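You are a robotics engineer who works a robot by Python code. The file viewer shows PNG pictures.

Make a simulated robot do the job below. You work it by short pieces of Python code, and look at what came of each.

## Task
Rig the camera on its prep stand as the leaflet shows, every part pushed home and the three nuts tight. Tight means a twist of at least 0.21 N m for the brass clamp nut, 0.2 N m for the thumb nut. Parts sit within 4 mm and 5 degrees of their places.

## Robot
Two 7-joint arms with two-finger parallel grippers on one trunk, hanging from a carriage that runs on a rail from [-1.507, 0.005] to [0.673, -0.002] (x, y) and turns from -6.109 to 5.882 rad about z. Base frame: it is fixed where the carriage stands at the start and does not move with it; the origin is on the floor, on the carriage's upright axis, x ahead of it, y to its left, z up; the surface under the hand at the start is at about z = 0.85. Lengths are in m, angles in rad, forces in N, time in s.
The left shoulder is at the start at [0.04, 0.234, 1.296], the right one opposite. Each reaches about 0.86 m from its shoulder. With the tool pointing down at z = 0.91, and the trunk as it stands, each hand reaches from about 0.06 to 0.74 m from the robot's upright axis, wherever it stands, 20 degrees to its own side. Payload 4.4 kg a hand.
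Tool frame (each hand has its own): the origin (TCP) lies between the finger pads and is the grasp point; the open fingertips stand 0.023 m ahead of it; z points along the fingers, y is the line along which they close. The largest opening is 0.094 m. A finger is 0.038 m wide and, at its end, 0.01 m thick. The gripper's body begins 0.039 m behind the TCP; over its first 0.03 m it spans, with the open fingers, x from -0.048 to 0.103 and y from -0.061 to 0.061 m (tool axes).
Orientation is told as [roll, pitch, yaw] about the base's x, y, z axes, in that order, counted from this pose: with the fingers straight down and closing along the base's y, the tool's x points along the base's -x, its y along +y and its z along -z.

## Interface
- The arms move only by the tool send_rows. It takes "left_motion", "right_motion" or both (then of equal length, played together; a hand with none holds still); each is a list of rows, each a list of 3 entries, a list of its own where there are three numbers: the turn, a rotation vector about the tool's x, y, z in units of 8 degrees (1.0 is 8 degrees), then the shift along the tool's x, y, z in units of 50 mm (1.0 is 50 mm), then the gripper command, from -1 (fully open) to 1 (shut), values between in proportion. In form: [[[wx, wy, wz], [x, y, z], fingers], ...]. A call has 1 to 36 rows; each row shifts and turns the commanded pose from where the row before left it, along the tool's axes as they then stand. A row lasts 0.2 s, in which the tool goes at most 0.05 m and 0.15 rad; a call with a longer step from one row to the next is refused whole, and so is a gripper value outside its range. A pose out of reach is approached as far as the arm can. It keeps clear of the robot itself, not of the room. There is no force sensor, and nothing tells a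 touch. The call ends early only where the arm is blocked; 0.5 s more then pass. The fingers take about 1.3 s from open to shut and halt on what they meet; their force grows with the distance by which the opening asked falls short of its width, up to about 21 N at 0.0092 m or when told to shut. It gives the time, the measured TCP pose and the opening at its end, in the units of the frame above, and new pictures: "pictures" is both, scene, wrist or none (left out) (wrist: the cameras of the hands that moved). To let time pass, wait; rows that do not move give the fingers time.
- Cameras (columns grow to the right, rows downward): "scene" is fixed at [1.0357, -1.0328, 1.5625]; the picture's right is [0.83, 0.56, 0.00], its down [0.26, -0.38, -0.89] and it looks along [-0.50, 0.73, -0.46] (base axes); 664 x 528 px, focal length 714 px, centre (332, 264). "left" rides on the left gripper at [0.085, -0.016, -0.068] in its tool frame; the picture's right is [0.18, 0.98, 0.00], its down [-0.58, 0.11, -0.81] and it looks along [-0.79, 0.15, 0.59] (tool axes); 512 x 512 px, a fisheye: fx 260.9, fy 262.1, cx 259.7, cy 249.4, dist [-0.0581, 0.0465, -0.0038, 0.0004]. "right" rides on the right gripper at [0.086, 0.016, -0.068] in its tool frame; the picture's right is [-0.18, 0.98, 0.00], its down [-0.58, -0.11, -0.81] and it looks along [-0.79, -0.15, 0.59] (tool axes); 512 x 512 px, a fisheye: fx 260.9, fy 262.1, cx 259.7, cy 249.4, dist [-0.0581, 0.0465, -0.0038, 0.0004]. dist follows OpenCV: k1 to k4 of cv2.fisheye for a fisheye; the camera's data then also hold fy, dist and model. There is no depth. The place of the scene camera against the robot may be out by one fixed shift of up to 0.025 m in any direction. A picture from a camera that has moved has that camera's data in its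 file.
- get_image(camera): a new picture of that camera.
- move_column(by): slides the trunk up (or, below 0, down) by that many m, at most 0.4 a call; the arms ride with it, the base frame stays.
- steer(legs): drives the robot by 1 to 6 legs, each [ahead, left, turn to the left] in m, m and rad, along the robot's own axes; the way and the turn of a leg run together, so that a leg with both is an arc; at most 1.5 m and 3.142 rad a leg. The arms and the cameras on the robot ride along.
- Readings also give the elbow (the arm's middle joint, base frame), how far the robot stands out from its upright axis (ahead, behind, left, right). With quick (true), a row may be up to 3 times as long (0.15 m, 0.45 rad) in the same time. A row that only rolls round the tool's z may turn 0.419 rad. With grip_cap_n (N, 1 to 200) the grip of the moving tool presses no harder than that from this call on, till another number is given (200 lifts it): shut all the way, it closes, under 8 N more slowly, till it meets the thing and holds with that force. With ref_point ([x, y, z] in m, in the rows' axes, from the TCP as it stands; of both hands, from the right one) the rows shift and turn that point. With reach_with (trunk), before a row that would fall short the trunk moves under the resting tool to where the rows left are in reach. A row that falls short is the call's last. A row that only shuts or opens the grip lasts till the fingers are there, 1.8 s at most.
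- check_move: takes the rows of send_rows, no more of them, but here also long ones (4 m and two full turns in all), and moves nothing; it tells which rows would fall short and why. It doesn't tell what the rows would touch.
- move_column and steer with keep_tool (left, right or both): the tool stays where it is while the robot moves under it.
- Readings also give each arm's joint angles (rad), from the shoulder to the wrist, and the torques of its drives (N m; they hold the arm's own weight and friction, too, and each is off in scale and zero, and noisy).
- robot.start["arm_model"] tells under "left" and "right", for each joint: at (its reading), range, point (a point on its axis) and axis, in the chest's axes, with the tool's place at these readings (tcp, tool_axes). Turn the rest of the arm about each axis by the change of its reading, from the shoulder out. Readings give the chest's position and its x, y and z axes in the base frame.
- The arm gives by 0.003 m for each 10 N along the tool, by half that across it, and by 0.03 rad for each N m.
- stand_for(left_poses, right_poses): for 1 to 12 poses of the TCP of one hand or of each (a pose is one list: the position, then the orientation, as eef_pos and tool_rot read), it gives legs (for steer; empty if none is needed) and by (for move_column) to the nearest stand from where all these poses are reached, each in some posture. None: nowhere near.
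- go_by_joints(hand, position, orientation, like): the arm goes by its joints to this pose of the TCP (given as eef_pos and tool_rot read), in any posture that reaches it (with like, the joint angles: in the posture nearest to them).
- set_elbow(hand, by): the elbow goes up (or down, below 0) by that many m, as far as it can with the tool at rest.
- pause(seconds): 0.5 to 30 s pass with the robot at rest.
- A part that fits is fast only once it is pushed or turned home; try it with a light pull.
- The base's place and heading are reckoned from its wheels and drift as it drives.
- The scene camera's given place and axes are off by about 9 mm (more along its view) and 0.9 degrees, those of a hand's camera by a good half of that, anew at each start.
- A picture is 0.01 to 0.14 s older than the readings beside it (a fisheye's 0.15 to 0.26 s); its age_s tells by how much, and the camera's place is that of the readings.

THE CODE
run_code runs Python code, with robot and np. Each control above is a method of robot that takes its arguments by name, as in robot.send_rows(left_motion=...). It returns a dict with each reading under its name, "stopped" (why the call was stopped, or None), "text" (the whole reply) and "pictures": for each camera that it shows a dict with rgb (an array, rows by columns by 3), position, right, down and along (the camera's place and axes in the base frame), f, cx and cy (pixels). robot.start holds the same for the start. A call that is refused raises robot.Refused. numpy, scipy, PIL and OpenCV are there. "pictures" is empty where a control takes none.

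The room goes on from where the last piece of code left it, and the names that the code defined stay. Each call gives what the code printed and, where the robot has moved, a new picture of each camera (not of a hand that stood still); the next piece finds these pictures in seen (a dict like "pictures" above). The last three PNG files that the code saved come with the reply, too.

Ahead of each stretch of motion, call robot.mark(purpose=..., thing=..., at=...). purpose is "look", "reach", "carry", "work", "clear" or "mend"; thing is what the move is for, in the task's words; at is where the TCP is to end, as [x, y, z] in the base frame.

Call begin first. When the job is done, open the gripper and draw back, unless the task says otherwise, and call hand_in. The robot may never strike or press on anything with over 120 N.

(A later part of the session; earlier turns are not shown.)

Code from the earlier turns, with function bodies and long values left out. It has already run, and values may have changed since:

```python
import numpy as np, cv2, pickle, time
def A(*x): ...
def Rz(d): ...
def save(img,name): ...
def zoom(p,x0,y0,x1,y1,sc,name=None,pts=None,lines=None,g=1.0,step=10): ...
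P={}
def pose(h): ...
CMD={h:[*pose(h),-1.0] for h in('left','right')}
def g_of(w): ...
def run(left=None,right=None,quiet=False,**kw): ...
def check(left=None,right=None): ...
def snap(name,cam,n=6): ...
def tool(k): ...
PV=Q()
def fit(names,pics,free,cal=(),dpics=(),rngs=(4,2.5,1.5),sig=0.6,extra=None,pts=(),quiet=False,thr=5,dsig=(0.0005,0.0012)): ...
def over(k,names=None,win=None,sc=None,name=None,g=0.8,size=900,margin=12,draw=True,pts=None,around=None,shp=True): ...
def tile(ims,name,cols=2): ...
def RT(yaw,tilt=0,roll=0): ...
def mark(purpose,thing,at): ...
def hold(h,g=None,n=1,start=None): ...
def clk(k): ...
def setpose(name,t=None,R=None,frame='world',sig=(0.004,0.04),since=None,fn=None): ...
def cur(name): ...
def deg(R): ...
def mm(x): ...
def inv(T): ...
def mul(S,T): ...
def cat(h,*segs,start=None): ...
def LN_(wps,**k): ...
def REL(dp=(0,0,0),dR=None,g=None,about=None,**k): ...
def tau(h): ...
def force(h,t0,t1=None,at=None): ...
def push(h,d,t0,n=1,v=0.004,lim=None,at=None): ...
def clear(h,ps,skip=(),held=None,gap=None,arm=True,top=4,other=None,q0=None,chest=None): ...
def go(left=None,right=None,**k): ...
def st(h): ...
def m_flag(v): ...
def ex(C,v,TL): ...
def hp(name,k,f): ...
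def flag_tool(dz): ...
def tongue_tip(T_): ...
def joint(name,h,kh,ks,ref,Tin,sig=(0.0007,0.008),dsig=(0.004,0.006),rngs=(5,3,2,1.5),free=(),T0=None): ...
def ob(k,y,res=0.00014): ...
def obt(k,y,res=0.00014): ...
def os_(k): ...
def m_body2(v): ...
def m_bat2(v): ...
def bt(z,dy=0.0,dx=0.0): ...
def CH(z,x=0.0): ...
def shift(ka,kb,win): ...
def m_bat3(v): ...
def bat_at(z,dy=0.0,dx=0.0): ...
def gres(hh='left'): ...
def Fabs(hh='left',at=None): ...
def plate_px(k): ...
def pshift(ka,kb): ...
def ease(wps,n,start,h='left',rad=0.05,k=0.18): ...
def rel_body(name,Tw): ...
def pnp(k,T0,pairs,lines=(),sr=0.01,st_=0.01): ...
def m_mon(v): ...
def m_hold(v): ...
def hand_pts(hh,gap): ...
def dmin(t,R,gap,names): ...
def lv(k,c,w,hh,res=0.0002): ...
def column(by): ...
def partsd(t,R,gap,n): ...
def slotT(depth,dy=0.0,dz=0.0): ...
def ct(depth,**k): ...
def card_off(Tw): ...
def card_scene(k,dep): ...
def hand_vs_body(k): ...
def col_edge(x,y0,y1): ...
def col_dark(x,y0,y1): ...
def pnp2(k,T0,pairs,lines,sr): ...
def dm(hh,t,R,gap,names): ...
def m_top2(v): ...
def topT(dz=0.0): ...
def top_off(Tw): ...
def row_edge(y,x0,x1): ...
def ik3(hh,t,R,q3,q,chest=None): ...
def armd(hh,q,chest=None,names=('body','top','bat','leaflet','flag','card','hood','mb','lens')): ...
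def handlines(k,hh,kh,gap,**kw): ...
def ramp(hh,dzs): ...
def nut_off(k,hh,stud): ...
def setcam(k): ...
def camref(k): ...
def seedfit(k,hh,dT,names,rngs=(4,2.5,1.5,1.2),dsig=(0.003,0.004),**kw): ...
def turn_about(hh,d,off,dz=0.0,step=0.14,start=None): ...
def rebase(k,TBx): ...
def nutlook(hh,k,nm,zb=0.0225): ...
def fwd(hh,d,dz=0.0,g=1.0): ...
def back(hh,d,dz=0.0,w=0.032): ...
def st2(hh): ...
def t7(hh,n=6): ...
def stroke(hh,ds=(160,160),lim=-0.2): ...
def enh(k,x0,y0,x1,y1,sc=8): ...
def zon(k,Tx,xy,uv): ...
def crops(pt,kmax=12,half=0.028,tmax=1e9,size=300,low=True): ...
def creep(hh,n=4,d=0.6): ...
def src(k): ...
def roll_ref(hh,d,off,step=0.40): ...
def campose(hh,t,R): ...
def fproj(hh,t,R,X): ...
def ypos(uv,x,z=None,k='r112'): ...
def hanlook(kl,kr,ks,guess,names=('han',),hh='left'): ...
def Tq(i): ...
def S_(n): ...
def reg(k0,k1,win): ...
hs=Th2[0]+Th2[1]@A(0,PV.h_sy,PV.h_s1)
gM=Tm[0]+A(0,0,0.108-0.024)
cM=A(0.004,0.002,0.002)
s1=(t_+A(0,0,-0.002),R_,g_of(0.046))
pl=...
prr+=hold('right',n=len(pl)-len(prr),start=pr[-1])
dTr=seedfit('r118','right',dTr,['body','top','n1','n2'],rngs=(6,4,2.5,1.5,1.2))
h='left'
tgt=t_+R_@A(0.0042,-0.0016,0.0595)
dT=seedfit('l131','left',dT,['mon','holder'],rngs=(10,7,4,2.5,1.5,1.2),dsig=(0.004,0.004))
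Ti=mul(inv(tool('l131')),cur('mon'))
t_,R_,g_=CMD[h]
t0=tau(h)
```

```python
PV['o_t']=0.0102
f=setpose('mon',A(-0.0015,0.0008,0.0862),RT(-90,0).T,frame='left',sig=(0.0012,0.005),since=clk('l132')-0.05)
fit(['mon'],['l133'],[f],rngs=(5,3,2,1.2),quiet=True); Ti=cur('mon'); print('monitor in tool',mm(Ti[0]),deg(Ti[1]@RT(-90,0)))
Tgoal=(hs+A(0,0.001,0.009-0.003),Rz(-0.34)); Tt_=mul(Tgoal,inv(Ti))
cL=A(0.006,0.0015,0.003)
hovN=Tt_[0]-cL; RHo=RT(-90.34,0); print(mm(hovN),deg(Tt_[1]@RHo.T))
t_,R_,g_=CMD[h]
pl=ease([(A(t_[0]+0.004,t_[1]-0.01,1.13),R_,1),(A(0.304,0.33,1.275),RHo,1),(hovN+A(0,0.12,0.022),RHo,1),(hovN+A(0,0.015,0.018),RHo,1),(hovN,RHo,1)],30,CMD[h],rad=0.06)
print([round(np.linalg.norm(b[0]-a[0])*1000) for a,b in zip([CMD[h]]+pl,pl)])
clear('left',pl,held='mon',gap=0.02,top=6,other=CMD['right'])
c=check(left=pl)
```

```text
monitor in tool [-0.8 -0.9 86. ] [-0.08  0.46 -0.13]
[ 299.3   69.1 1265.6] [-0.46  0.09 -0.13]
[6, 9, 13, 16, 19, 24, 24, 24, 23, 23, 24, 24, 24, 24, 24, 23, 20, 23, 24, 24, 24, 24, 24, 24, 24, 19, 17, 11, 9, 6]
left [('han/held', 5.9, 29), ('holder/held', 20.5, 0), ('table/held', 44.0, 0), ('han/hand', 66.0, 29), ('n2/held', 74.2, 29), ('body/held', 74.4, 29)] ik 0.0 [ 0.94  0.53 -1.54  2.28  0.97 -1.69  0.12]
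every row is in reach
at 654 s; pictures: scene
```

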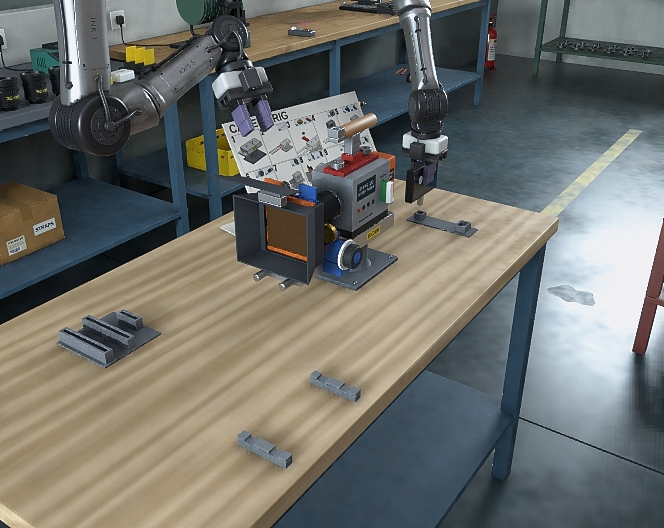

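```python
Ti=(A(-0.001,0.0005,0.0861),Ti[1]); hovN=hovN+A(-0.0014,0,0.0005)
pl=ease([(A(t_[0]+0.004,t_[1]-0.01,1.13),R_,1),(A(0.304,0.33,1.275),RHo,1),(hovN+A(0,0.12,0.022),RHo,1),(hovN+A(0,0.015,0.018),RHo,1),(hovN,RHo,1)],30,CMD[h],rad=0.06)
mark('carry','monitor',hovN+cL)
r=go(left=pl,quiet=True); st2(h)
snap('l134','left'); snap('r119','right'); snap('s118','scene')
dT=seedfit('l134','left',cL,['body','top','n1','bat','han'],rngs=(8,6,4,2.5,1.5,1.2)); print(mm(dT))
Tw=mul(tool('l134'),Ti); print('stem-socket',mm(Tw[0]+A(0,0,0.003)-hs),deg(Tw[1]@Rz(0.34)))
save(over('l134',['body','top','n1','han','bat'],win=(100,0,440,330),size=800),'a.png')
seedfit('r119','right',dTr,['body','top','n1','n2','han'],rngs=(4,2.5,1.5,1.2))
fit(['body','top','n1','n2','han'],['s118'],[],dpics=['s118'],rngs=(2,1.2),dsig=(0.003,0.002),quiet=True)
f=setpose('mon',Tw[0],Tw[1],sig=(0.003,0.01),since=clk('l134')-0.05)
tile([over('r119',['han','mon'],win=(360,180,460,280),size=800),over('s118',['han','mon'],win=(310,85,370,145),size=800)],'b.png',2)
tile([zoom(P['r119'],375,195,435,270,12),zoom(P['s118'],320,95,355,137,20)],'c.png',2)
```

```text
[ 302.    67.6 1268.1] err [ 4.1 -1.5  2. ] [-0.17  0.4   0.33] q7 0.124 q3 -1.531 tau7 -0.01 gap 0.0198 t 660.9

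l134 [-1.9 -0.2  1.3 -0.1 -1.5 -2.2]; n {'l134': 72} rms 0.55
[4.1 1.3 4.3]
stem-socket [-2.2  0.9 10.7] [0.2  0.17 0.18]

r119 [ 0.4  0.1 -0.4 -2.2  2.8 -4.4]; n {'r119': 347} rms 0.57
at 661 s; pictures: scene, left, a.png, b.png, c.png
```

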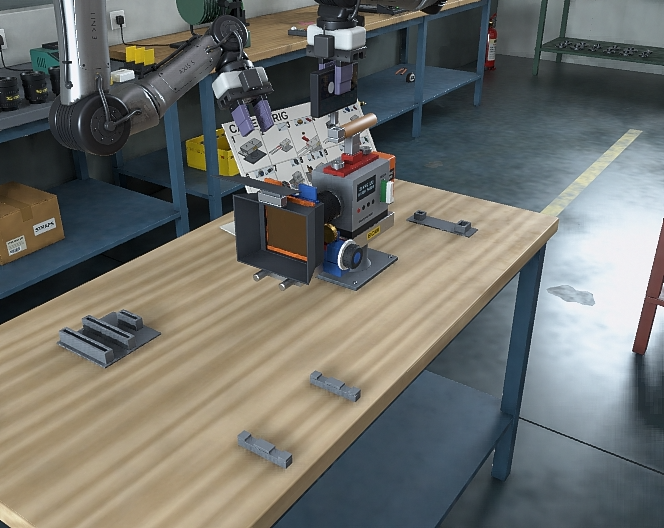

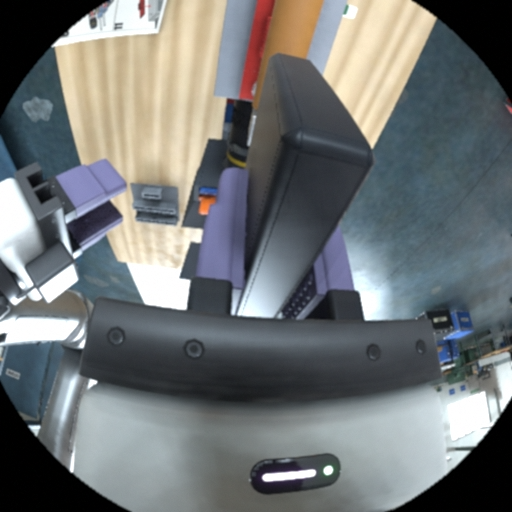

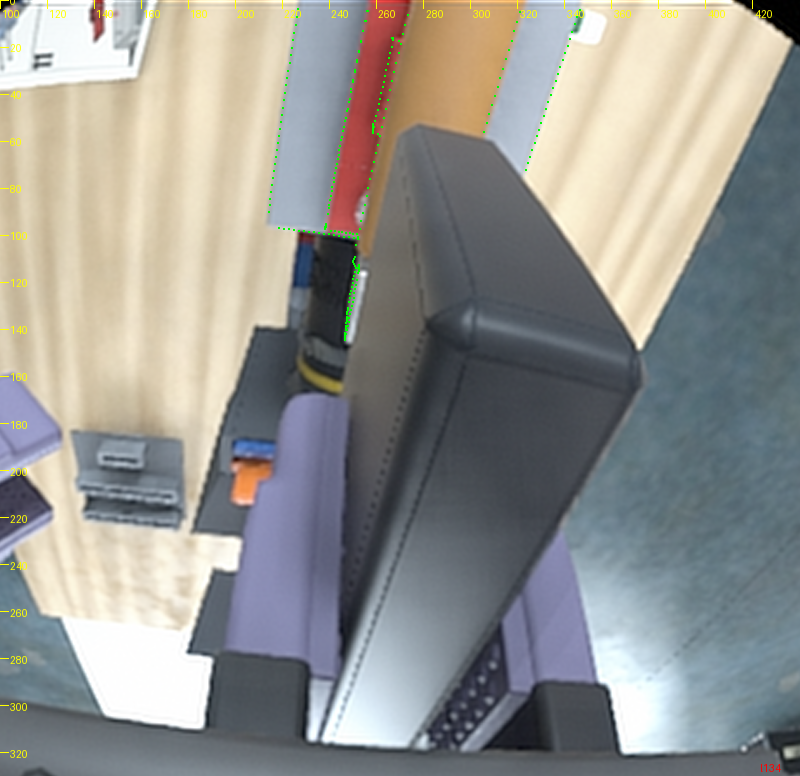

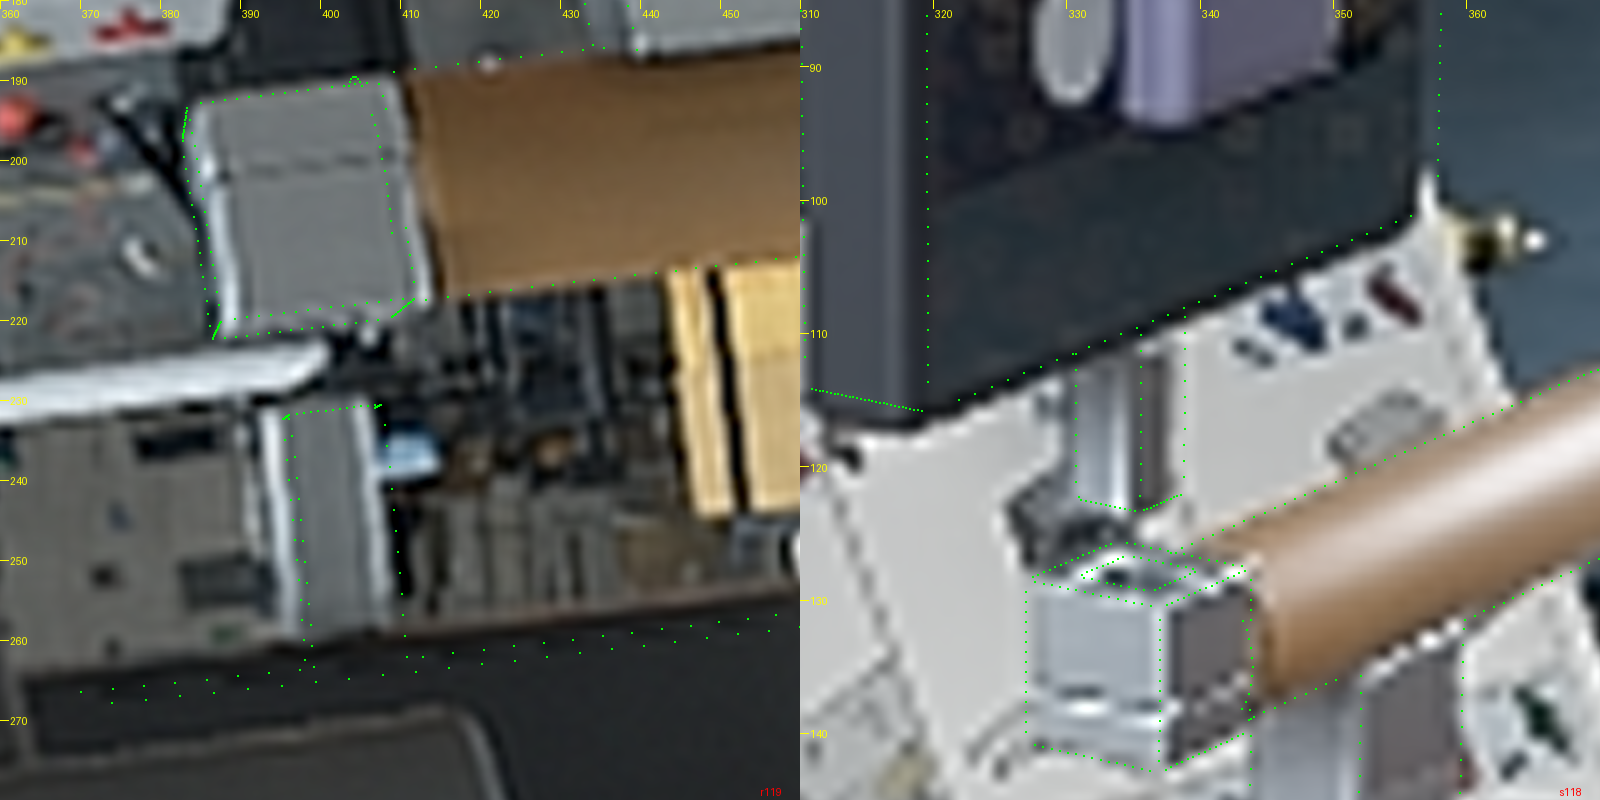

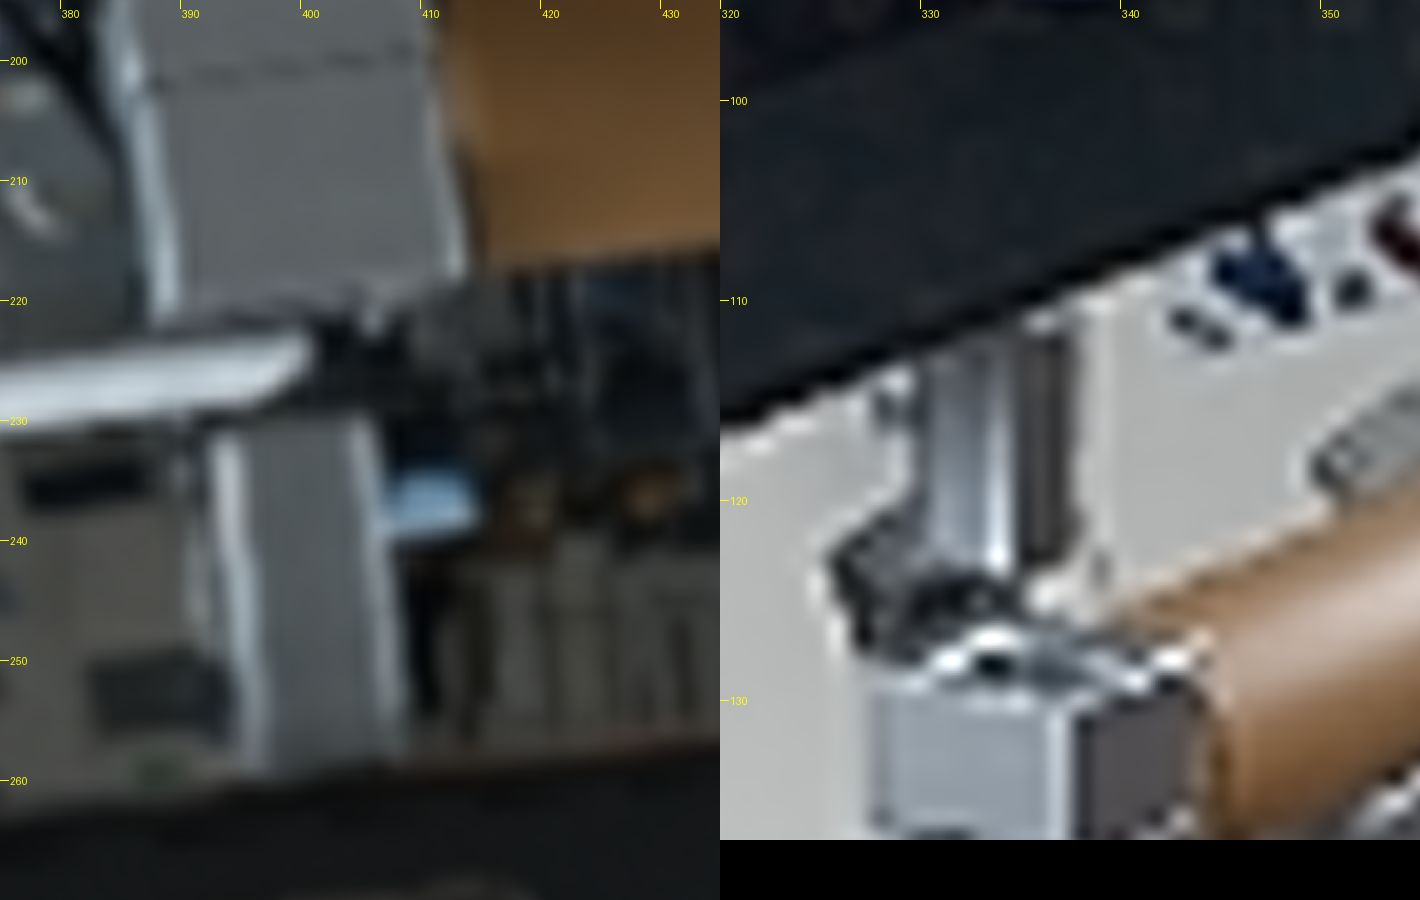

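```python
p0=pose(h)[0].copy()
go(left=cat(h,REL((0.0022,0.0027,-0.0065),v=0.003)),quiet=True); st2(h); print(mm(pose(h)[0]-p0))
snap('l135','left'); snap('r120','right'); snap('s119','scene')
def prof(k,y,x0,x1): 
    g=P[k]['rgb'][y-1:y+2,x0:x1].astype(float).mean((0,2)); return np.round(g).astype(int)
tile([zoom(P['r120'],375,195,435,270,12),zoom(P['s119'],320,95,355,137,20)],'c.png',2)
```

```text
[ 305.1   71.  1260.3] err [ 5.  -0.8  0.7] [-0.17  0.4   0.33] q7 0.106 q3 -1.538 tau7 -0.05 gap 0.0198 t 661.7
[ 3.1  3.4 -7.8]
at 662 s; pictures: scene, left, c.png
```

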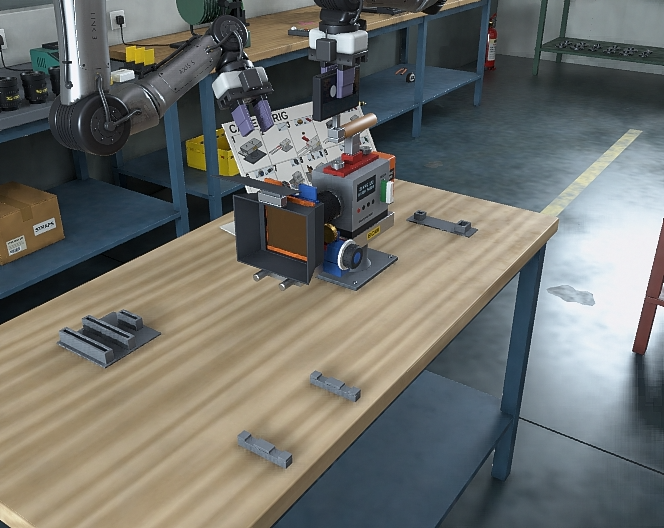

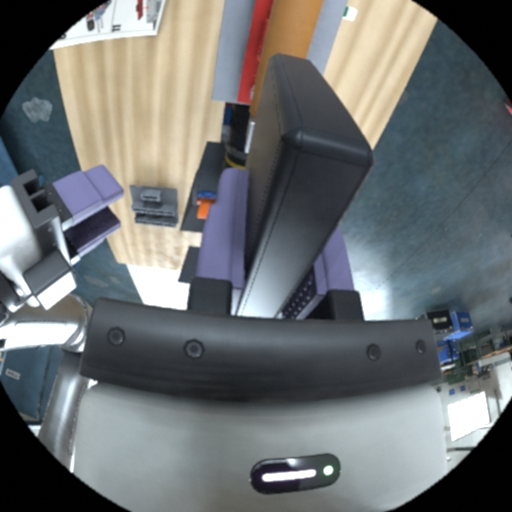

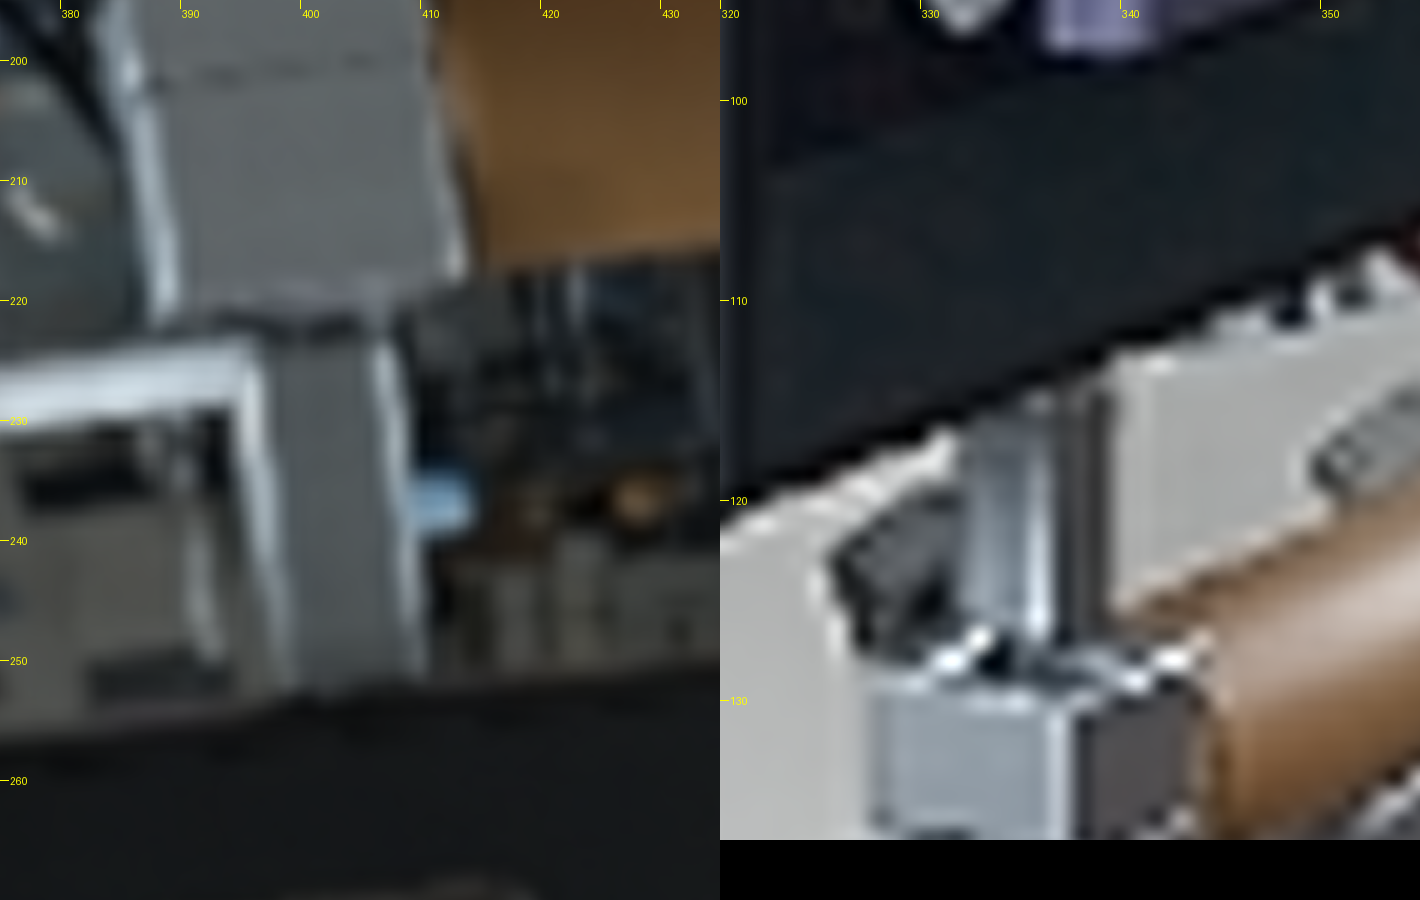

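```python
t0=tau(h); z0=pose(h)[0][2]; e0=pose(h)[0][2]-CMD[h][0][2]
mark('carry','monitor',pose(h)[0]+A(0,0,-0.02))
push(h,(0,0,-0.0045),t0,n=2,v=0.003,lim=4)
if force(h,t0)[2]<4:
    push(h,(0,0,-0.008),t0,n=1,v=0.004,lim=4)
    t0b=tau(h)
    push(h,(0,0,-0.002),t0,n=5,v=0.002,lim=3.5)
snap('l136','left'); snap('r121','right'); snap('s120','scene')
print(mm(pose(h)[0][2]-z0))
tile([zoom(P['r121'],375,185,435,260,12),zoom(P['s120'],320,105,355,147,20)],'c.png',2)
```

```text
pos [ 305.5   70.2 1257.3] err [ 5.4 -1.6  2.2] [-0.29  0.4   0.33] F [-0.6 -1.4  1.7] gap 0.0198
pos [ 304.4   70.9 1252.6] err [ 4.3 -0.9  2. ] [-0.29  0.4   0.33] F [ 0.3 -1.8 -0.2] gap 0.0198
pos [ 304.9   70.2 1244.9] err [ 4.8 -1.6  2.3] [-0.23  0.46  0.27] F [ 0.1 -2.2 -0.3] gap 0.0198
pos [ 304.5   70.2 1244.4] err [ 4.4 -1.6  3.8] [-0.34  0.23  0.16] F [ 0.4 -2.4  4.4] gap 0.0198
-15.9
at 664 s; pictures: scene, left, c.png
```

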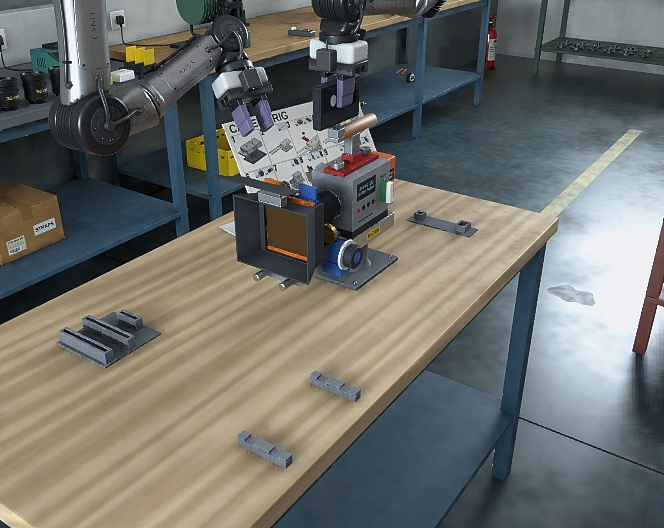

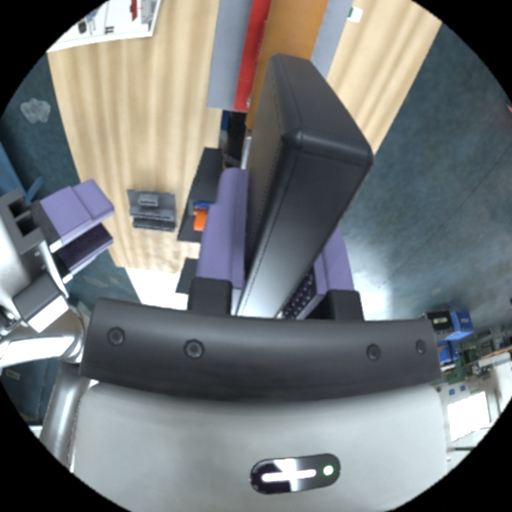

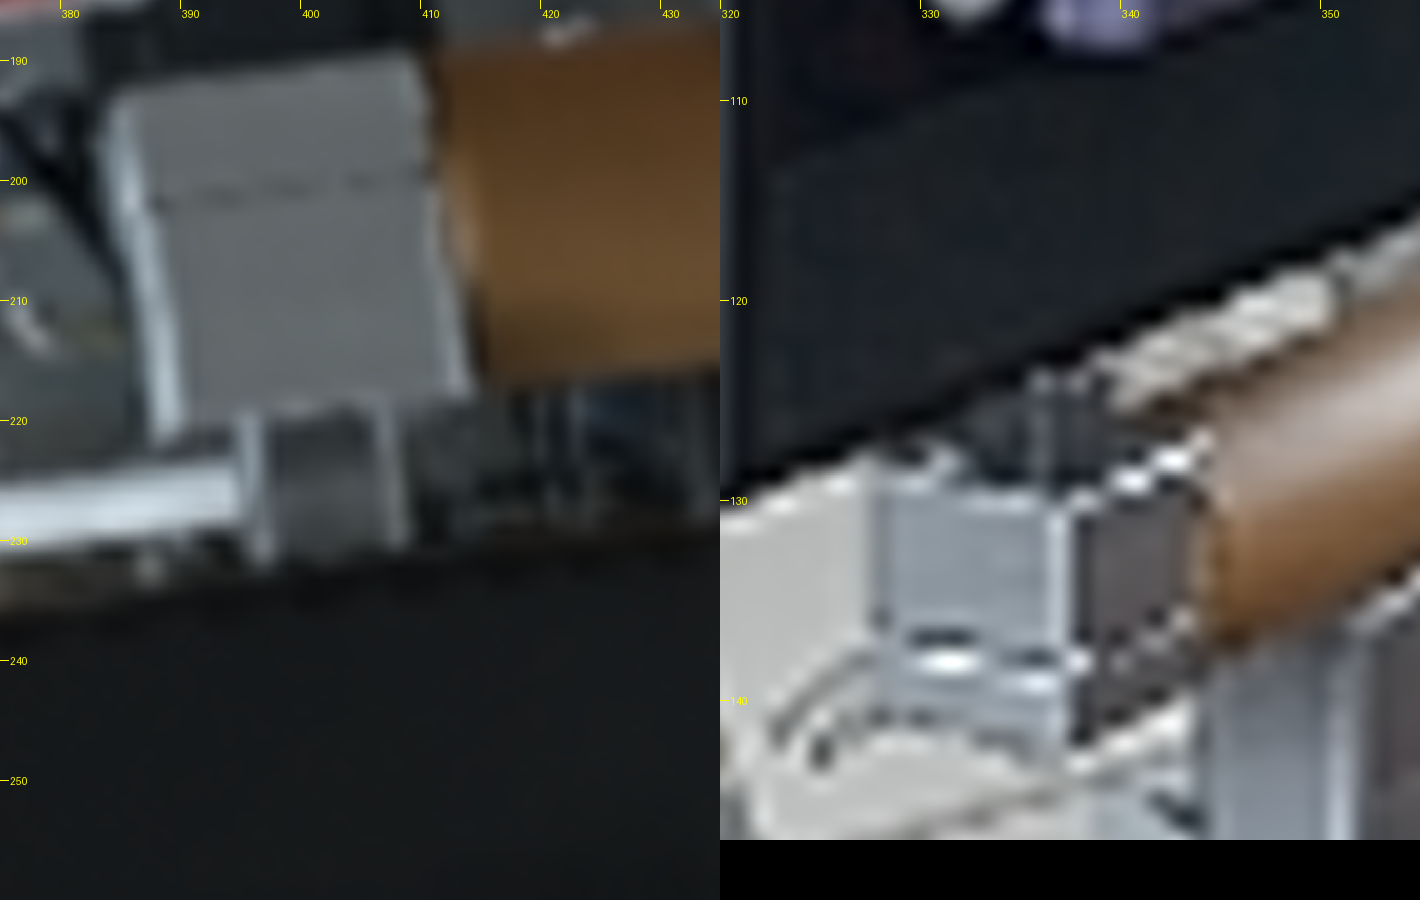

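```python
mark('work','monitor',pose(h)[0])
run(left=cat(h,REL((0,0,0.002),v=0.002)),quiet=True); st(h)
push(h,(0,0,0.0012),t0,n=2,v=0.002,lim=5)
snap('r122','right')
tile([zoom(P['r121'],375,185,435,260,10),zoom(P['r122'],375,185,435,260,10)],'c.png',2)
```

```text
z [ 304.4   70.1 1244.5] err [ 4.3 -1.7  1.9] [-0.23  0.23  0.27] F [ 0.9 -2.1 -1.6] q7 0.087 tau7 0.03 gap 0.0198 t 664.7
pos [ 304.6   70.8 1245.4] err [ 4.5 -1.   1.6] [-0.46  0.23  0.21] F [ 0.9 -2.9 -0.7] gap 0.0198
pos [ 304.6   69.9 1246.1] err [ 4.5 -1.9  1.1] [-0.23  0.23  0.33] F [ 0.2 -1.5 -1.4] gap 0.0198
at 666 s; pictures: scene, left, c.png
```

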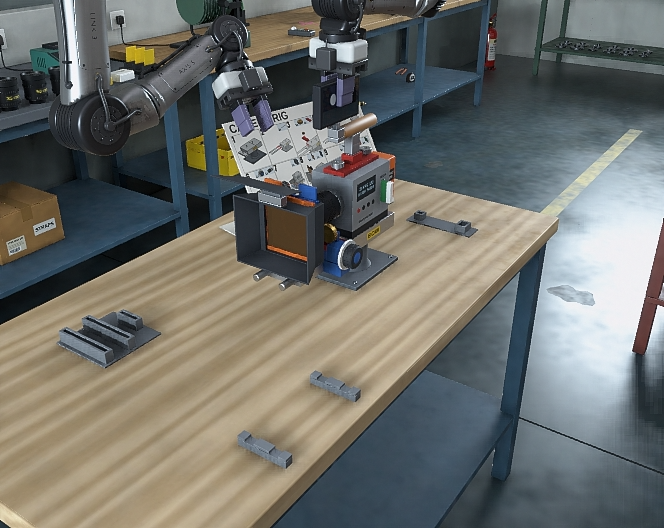

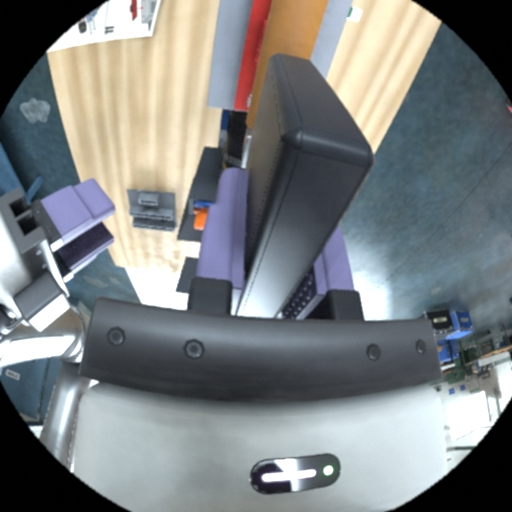

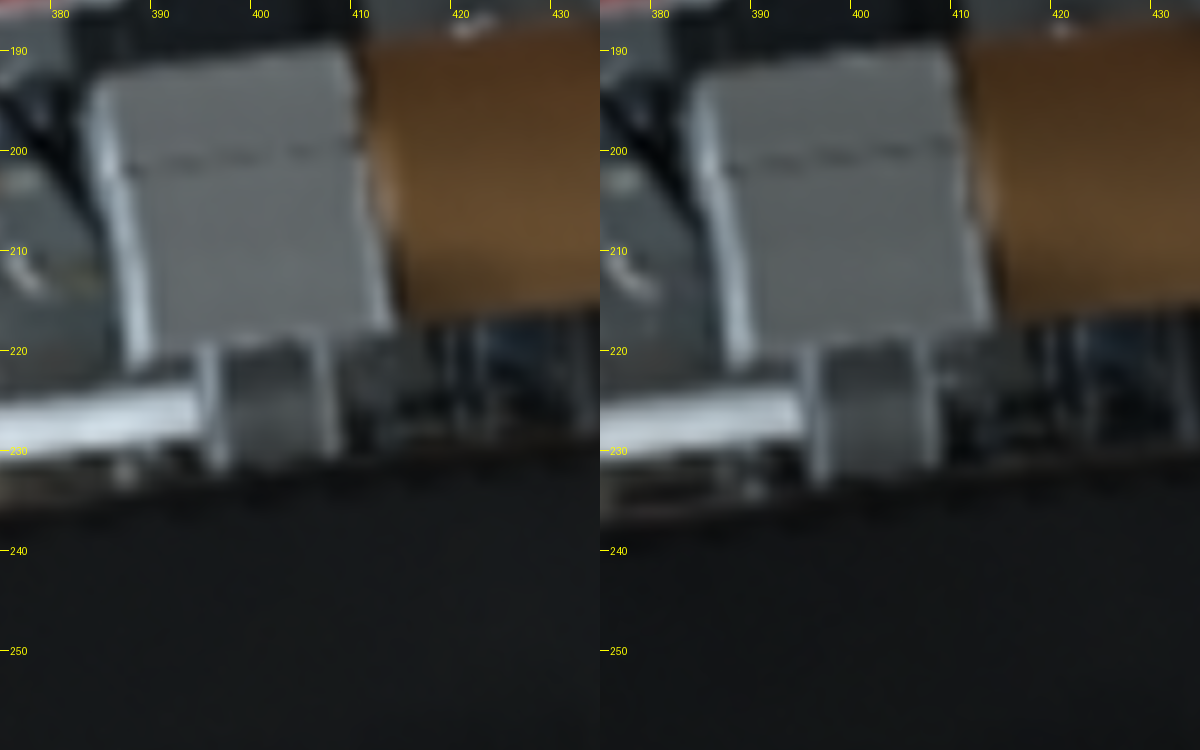

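```python
run(left=cat(h,REL((0,0,-0.0066),v=0.003)),quiet=True); st(h)
go(left=hold(h,n=2),quiet=True); st(h)
snap('r123','right')
run(left=cat(h,REL((0,0,0.0045),v=0.003)),quiet=True); st(h)
push(h,(0,0,0.0012),t0,n=2,v=0.002,lim=5)
snap('r124','right')
tile([zoom(P[k],375,185,435,260,8) for k in ('r121','r123','r124')],'c.png',3)
```

```text
z [ 303.7   70.1 1243.5] err [ 3.6 -1.7  5.1] [-0.06  0.29  0.21] F [-0.8  0.8  8. ] q7 0.086 tau7 -0.09 gap 0.0198 t 666.5
z [ 303.7   70.1 1243.5] err [ 3.6 -1.7  5.1] [-0.06  0.29  0.21] F [-0.6  0.2  6.8] q7 0.086 tau7 -0.03 gap 0.0198 t 667.2
z [ 303.4   70.9 1244.7] err [ 3.3 -0.9  1.8] [-0.06  0.29  0.21] F [ 0.5 -0.8 -1.8] q7 0.089 tau7 0.0 gap 0.0198 t 668.0
pos [ 303.3   70.9 1245.1] err [ 3.2 -0.9  1. ] [-0.06  0.29  0.21] F [ 0.6 -0.6 -2.1] gap 0.0198
pos [ 304.4   71.7 1246. ] err [ 4.3 -0.1  0.7] [-0.11  0.29  0.27] F [ 0.3 -0.4 -1.5] gap 0.0198
at 669 s; pictures: scene, c.png
```

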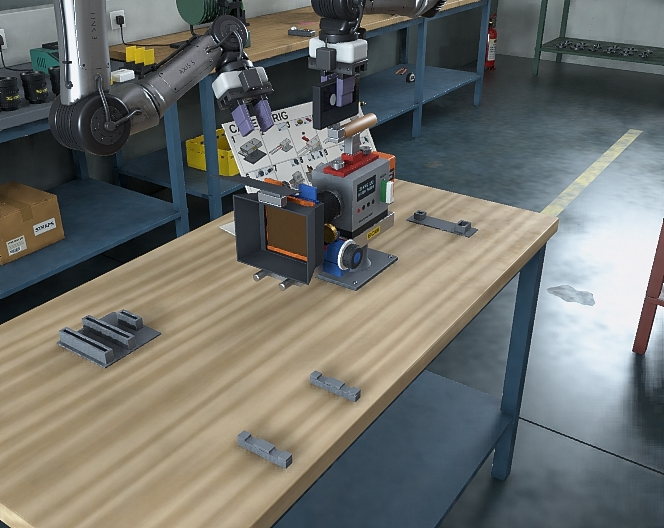

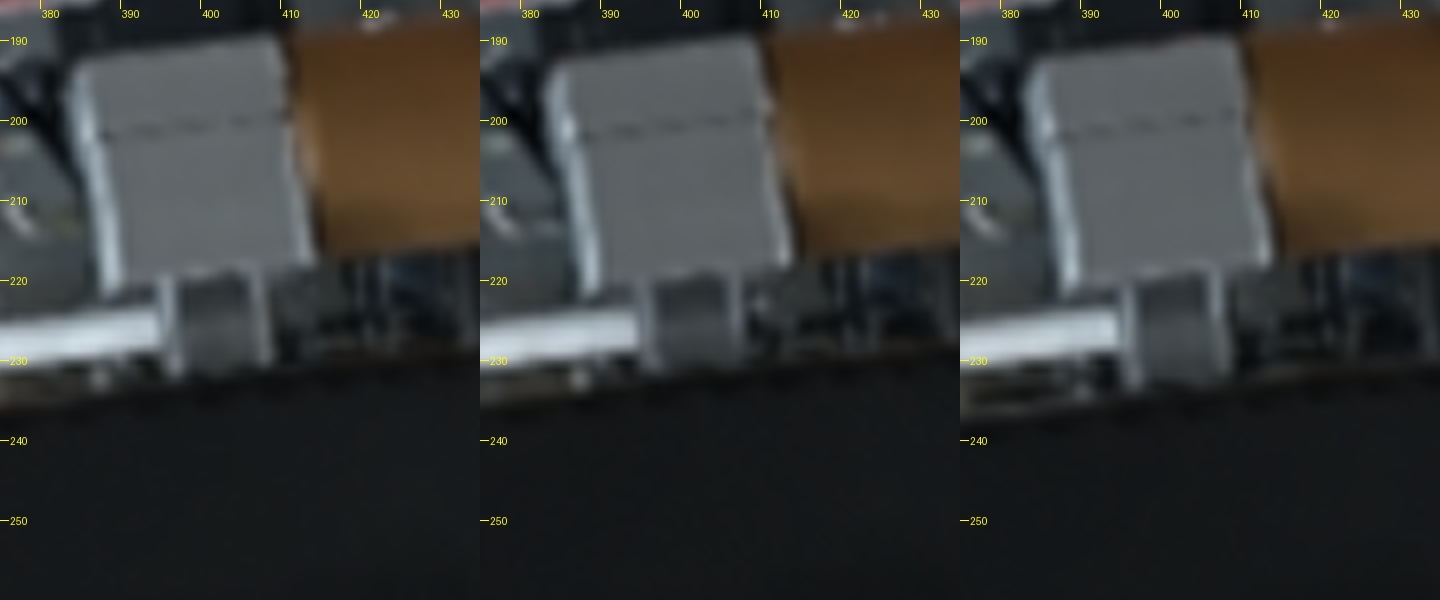

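```python
run(left=cat(h,REL((0,0,-0.0085),v=0.003)),quiet=True); st(h)
push(h,(0,0,-0.002),t0,n=4,v=0.002,lim=20)
go(left=hold(h,n=2),quiet=True); st(h)
snap('r125','right'); snap('l137','left')
tile([zoom(P[k],375,185,435,260,8) for k in ('r123','r125')]+[zoom(P[k],200,20,400,330,2) for k in ('l136','l137')],'c.png',4)
```

```text
z [ 305.    71.1 1244. ] err [ 4.9 -0.7  7.2] [-0.17  0.57  0.21] F [-2.9  0.4 13.1] q7 0.082 tau7 -0.07 gap 0.0198 t 669.6
pos [ 304.8   71.2 1243.9] err [ 4.7 -0.6  9.1] [-0.23  0.34  0.1 ] F [-1.9  0.5 19.3] gap 0.0198
pos [ 305.    71.1 1243.9] err [ 4.9 -0.7 11.1] [-0.23  0.46  0.1 ] F [-2.2  0.7 23.7] gap 0.0198
z [ 304.9   71.2 1243.9] err [ 4.8 -0.6 11.1] [-0.34  0.35  0.04] F [-1.6  0.2 22.5] q7 0.082 tau7 -0.06 gap 0.0198 t 671.1
at 671 s; pictures: scene, left, c.png
```

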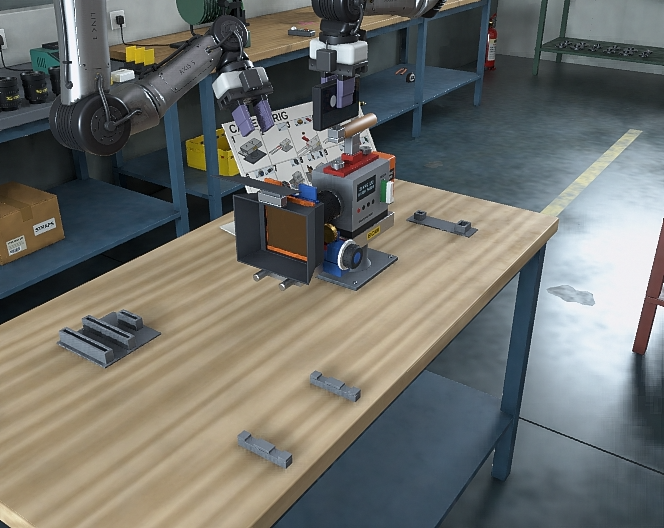

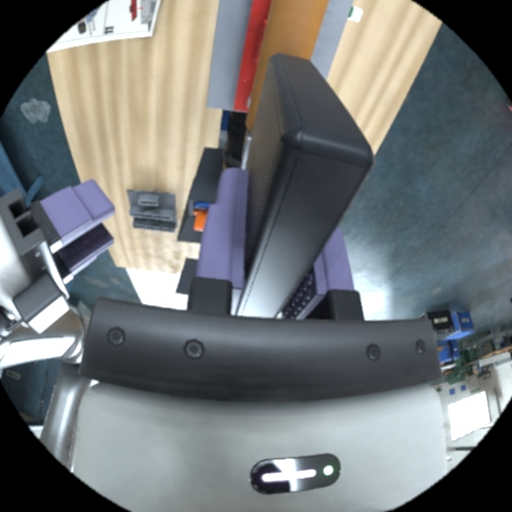

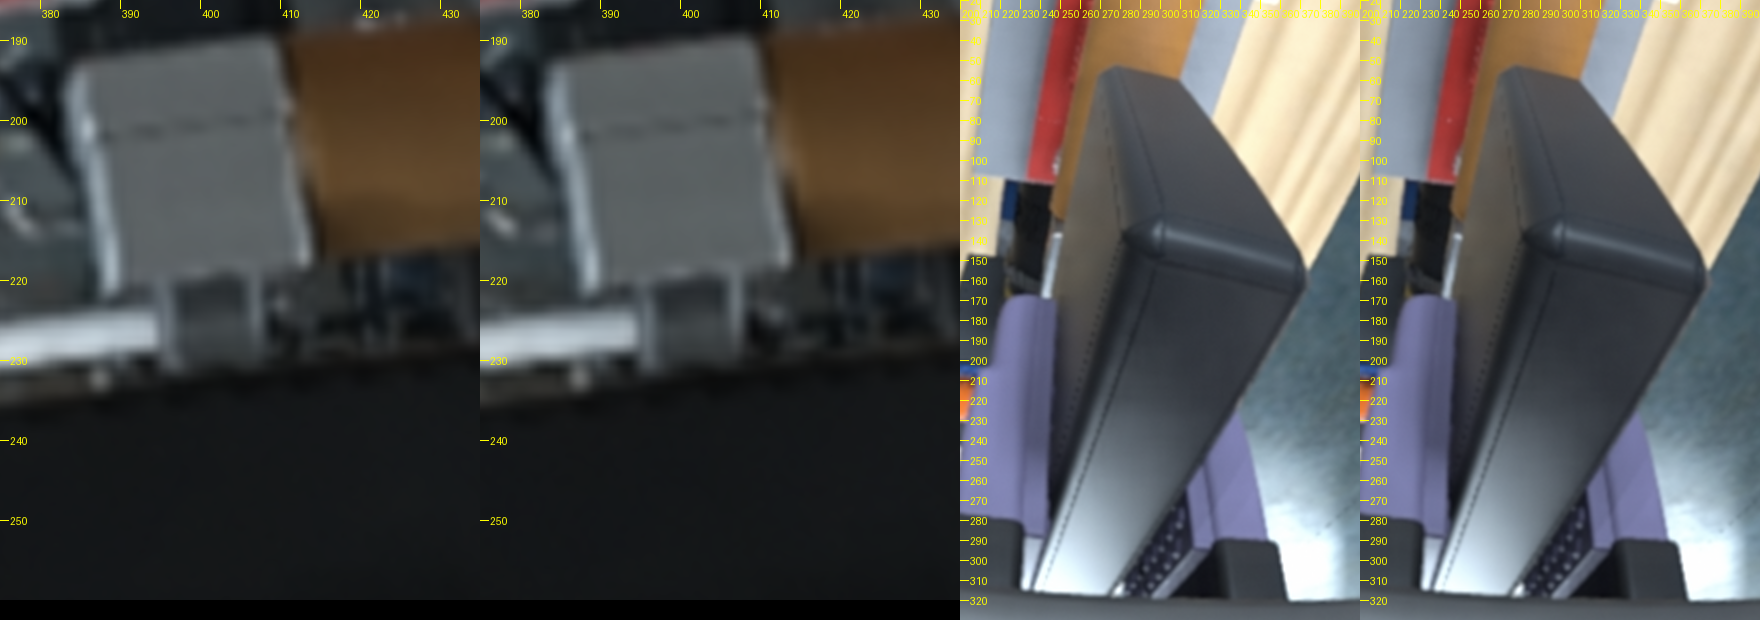

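```python
run(left=cat(h,REL((0,0,0.0101),v=0.004)),quiet=True); st(h)
push(h,(0,0,0.0012),t0,n=2,v=0.002,lim=5)
snap('r126','right')
tile([zoom(P[k],375,185,435,260,8) for k in ('r125','r126')],'c.png',2)
```

```text
z [ 303.3   69.9 1243. ] err [ 3.2 -1.9  0.1] [-0.29  0.17  0.27] F [ 1.7 -3.1 -2.5] q7 0.087 tau7 0.04 gap 0.0198 t 671.9
pos [ 305.1   70.5 1245.2] err [ 5.  -1.3  1.1] [-0.4   0.35  0.21] F [-0.5 -1.9  0.3] gap 0.0198
pos [ 305.4   71.2 1246.7] err [ 5.3 -0.6  1.4] [-0.4   0.46  0.21] F [-1.2 -2.4 -1.9] gap 0.0198
at 673 s; pictures: scene, left, c.png
```

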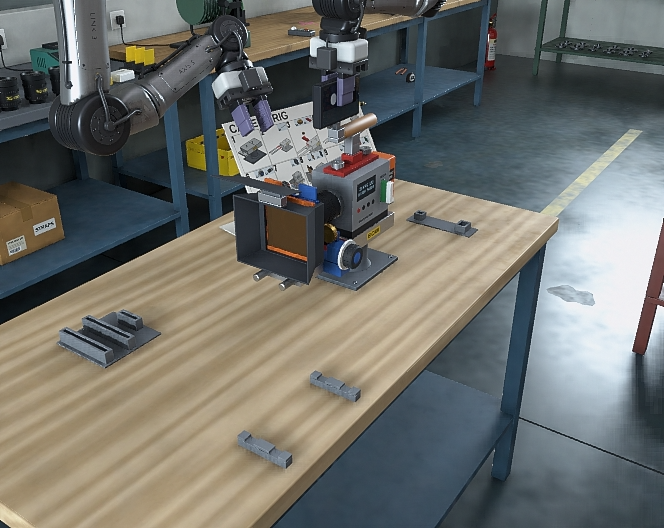

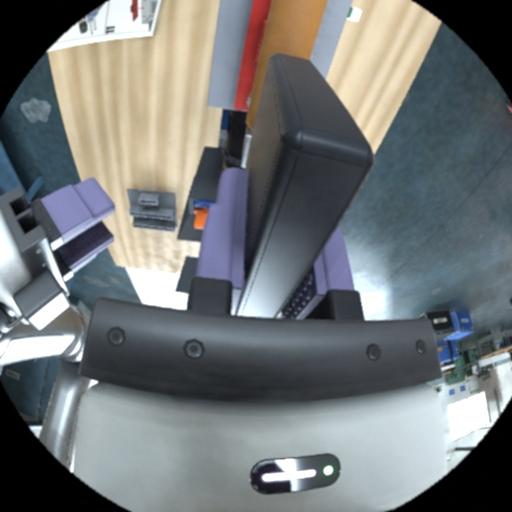

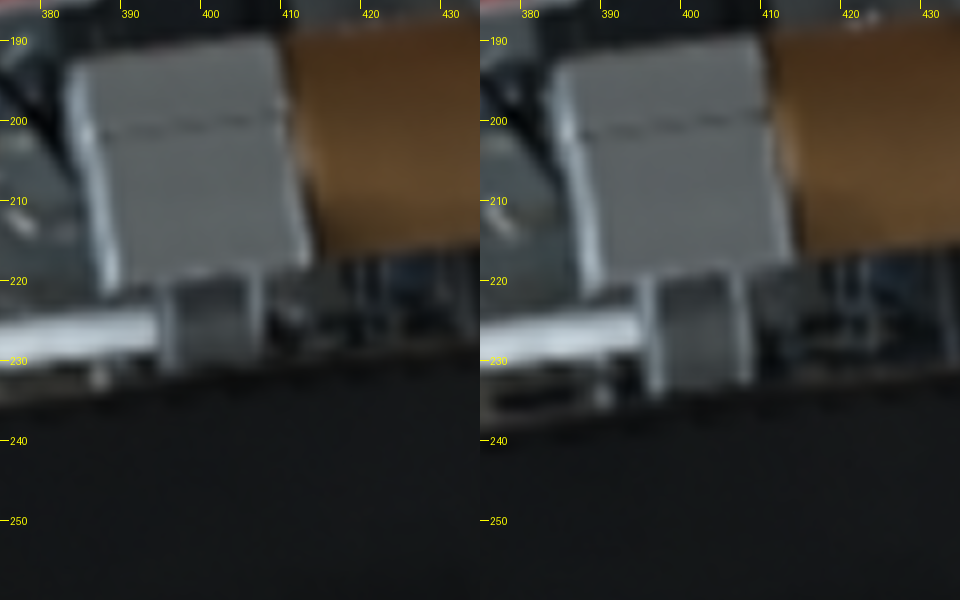

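```python
run(left=cat(h,REL((0,0,-0.0085),v=0.003)),quiet=True); st(h)
snap('r127','right')
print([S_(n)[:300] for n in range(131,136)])
tile([lv('l3',(-0.105,-0.045),0.115,0.11,0.00022),lv('l4',(0.105,-0.045),0.115,0.11,0.00022)],'a.png',2)
tile([lv('l3',(-0.105,0.085),0.115,0.075,0.00022)],'b.png',1)
```

```text
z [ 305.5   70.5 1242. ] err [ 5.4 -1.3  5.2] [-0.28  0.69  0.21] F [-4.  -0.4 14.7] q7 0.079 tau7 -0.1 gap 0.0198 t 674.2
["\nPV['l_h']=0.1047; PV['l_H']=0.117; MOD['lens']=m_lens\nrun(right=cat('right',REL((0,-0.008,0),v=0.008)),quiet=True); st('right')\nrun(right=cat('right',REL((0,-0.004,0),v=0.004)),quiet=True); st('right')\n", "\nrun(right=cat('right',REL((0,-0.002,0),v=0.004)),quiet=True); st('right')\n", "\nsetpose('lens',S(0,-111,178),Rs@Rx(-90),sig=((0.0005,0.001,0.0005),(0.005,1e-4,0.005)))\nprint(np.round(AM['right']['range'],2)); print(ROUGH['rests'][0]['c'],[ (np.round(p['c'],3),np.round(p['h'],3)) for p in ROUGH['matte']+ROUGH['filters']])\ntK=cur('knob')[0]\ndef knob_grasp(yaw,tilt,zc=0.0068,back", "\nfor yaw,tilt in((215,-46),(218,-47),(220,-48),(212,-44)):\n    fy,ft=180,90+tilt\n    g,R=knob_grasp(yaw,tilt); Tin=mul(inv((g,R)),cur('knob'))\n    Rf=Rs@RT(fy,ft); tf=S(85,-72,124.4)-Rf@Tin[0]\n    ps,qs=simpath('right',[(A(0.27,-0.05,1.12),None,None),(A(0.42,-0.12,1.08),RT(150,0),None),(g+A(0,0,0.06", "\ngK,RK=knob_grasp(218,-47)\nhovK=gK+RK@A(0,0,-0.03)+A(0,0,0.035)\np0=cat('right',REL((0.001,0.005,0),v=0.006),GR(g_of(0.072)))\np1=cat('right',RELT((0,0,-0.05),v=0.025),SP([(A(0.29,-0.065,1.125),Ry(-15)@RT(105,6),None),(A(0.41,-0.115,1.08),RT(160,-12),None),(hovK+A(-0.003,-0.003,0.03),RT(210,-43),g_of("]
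at 674 s; pictures: scene, left, b.png
```

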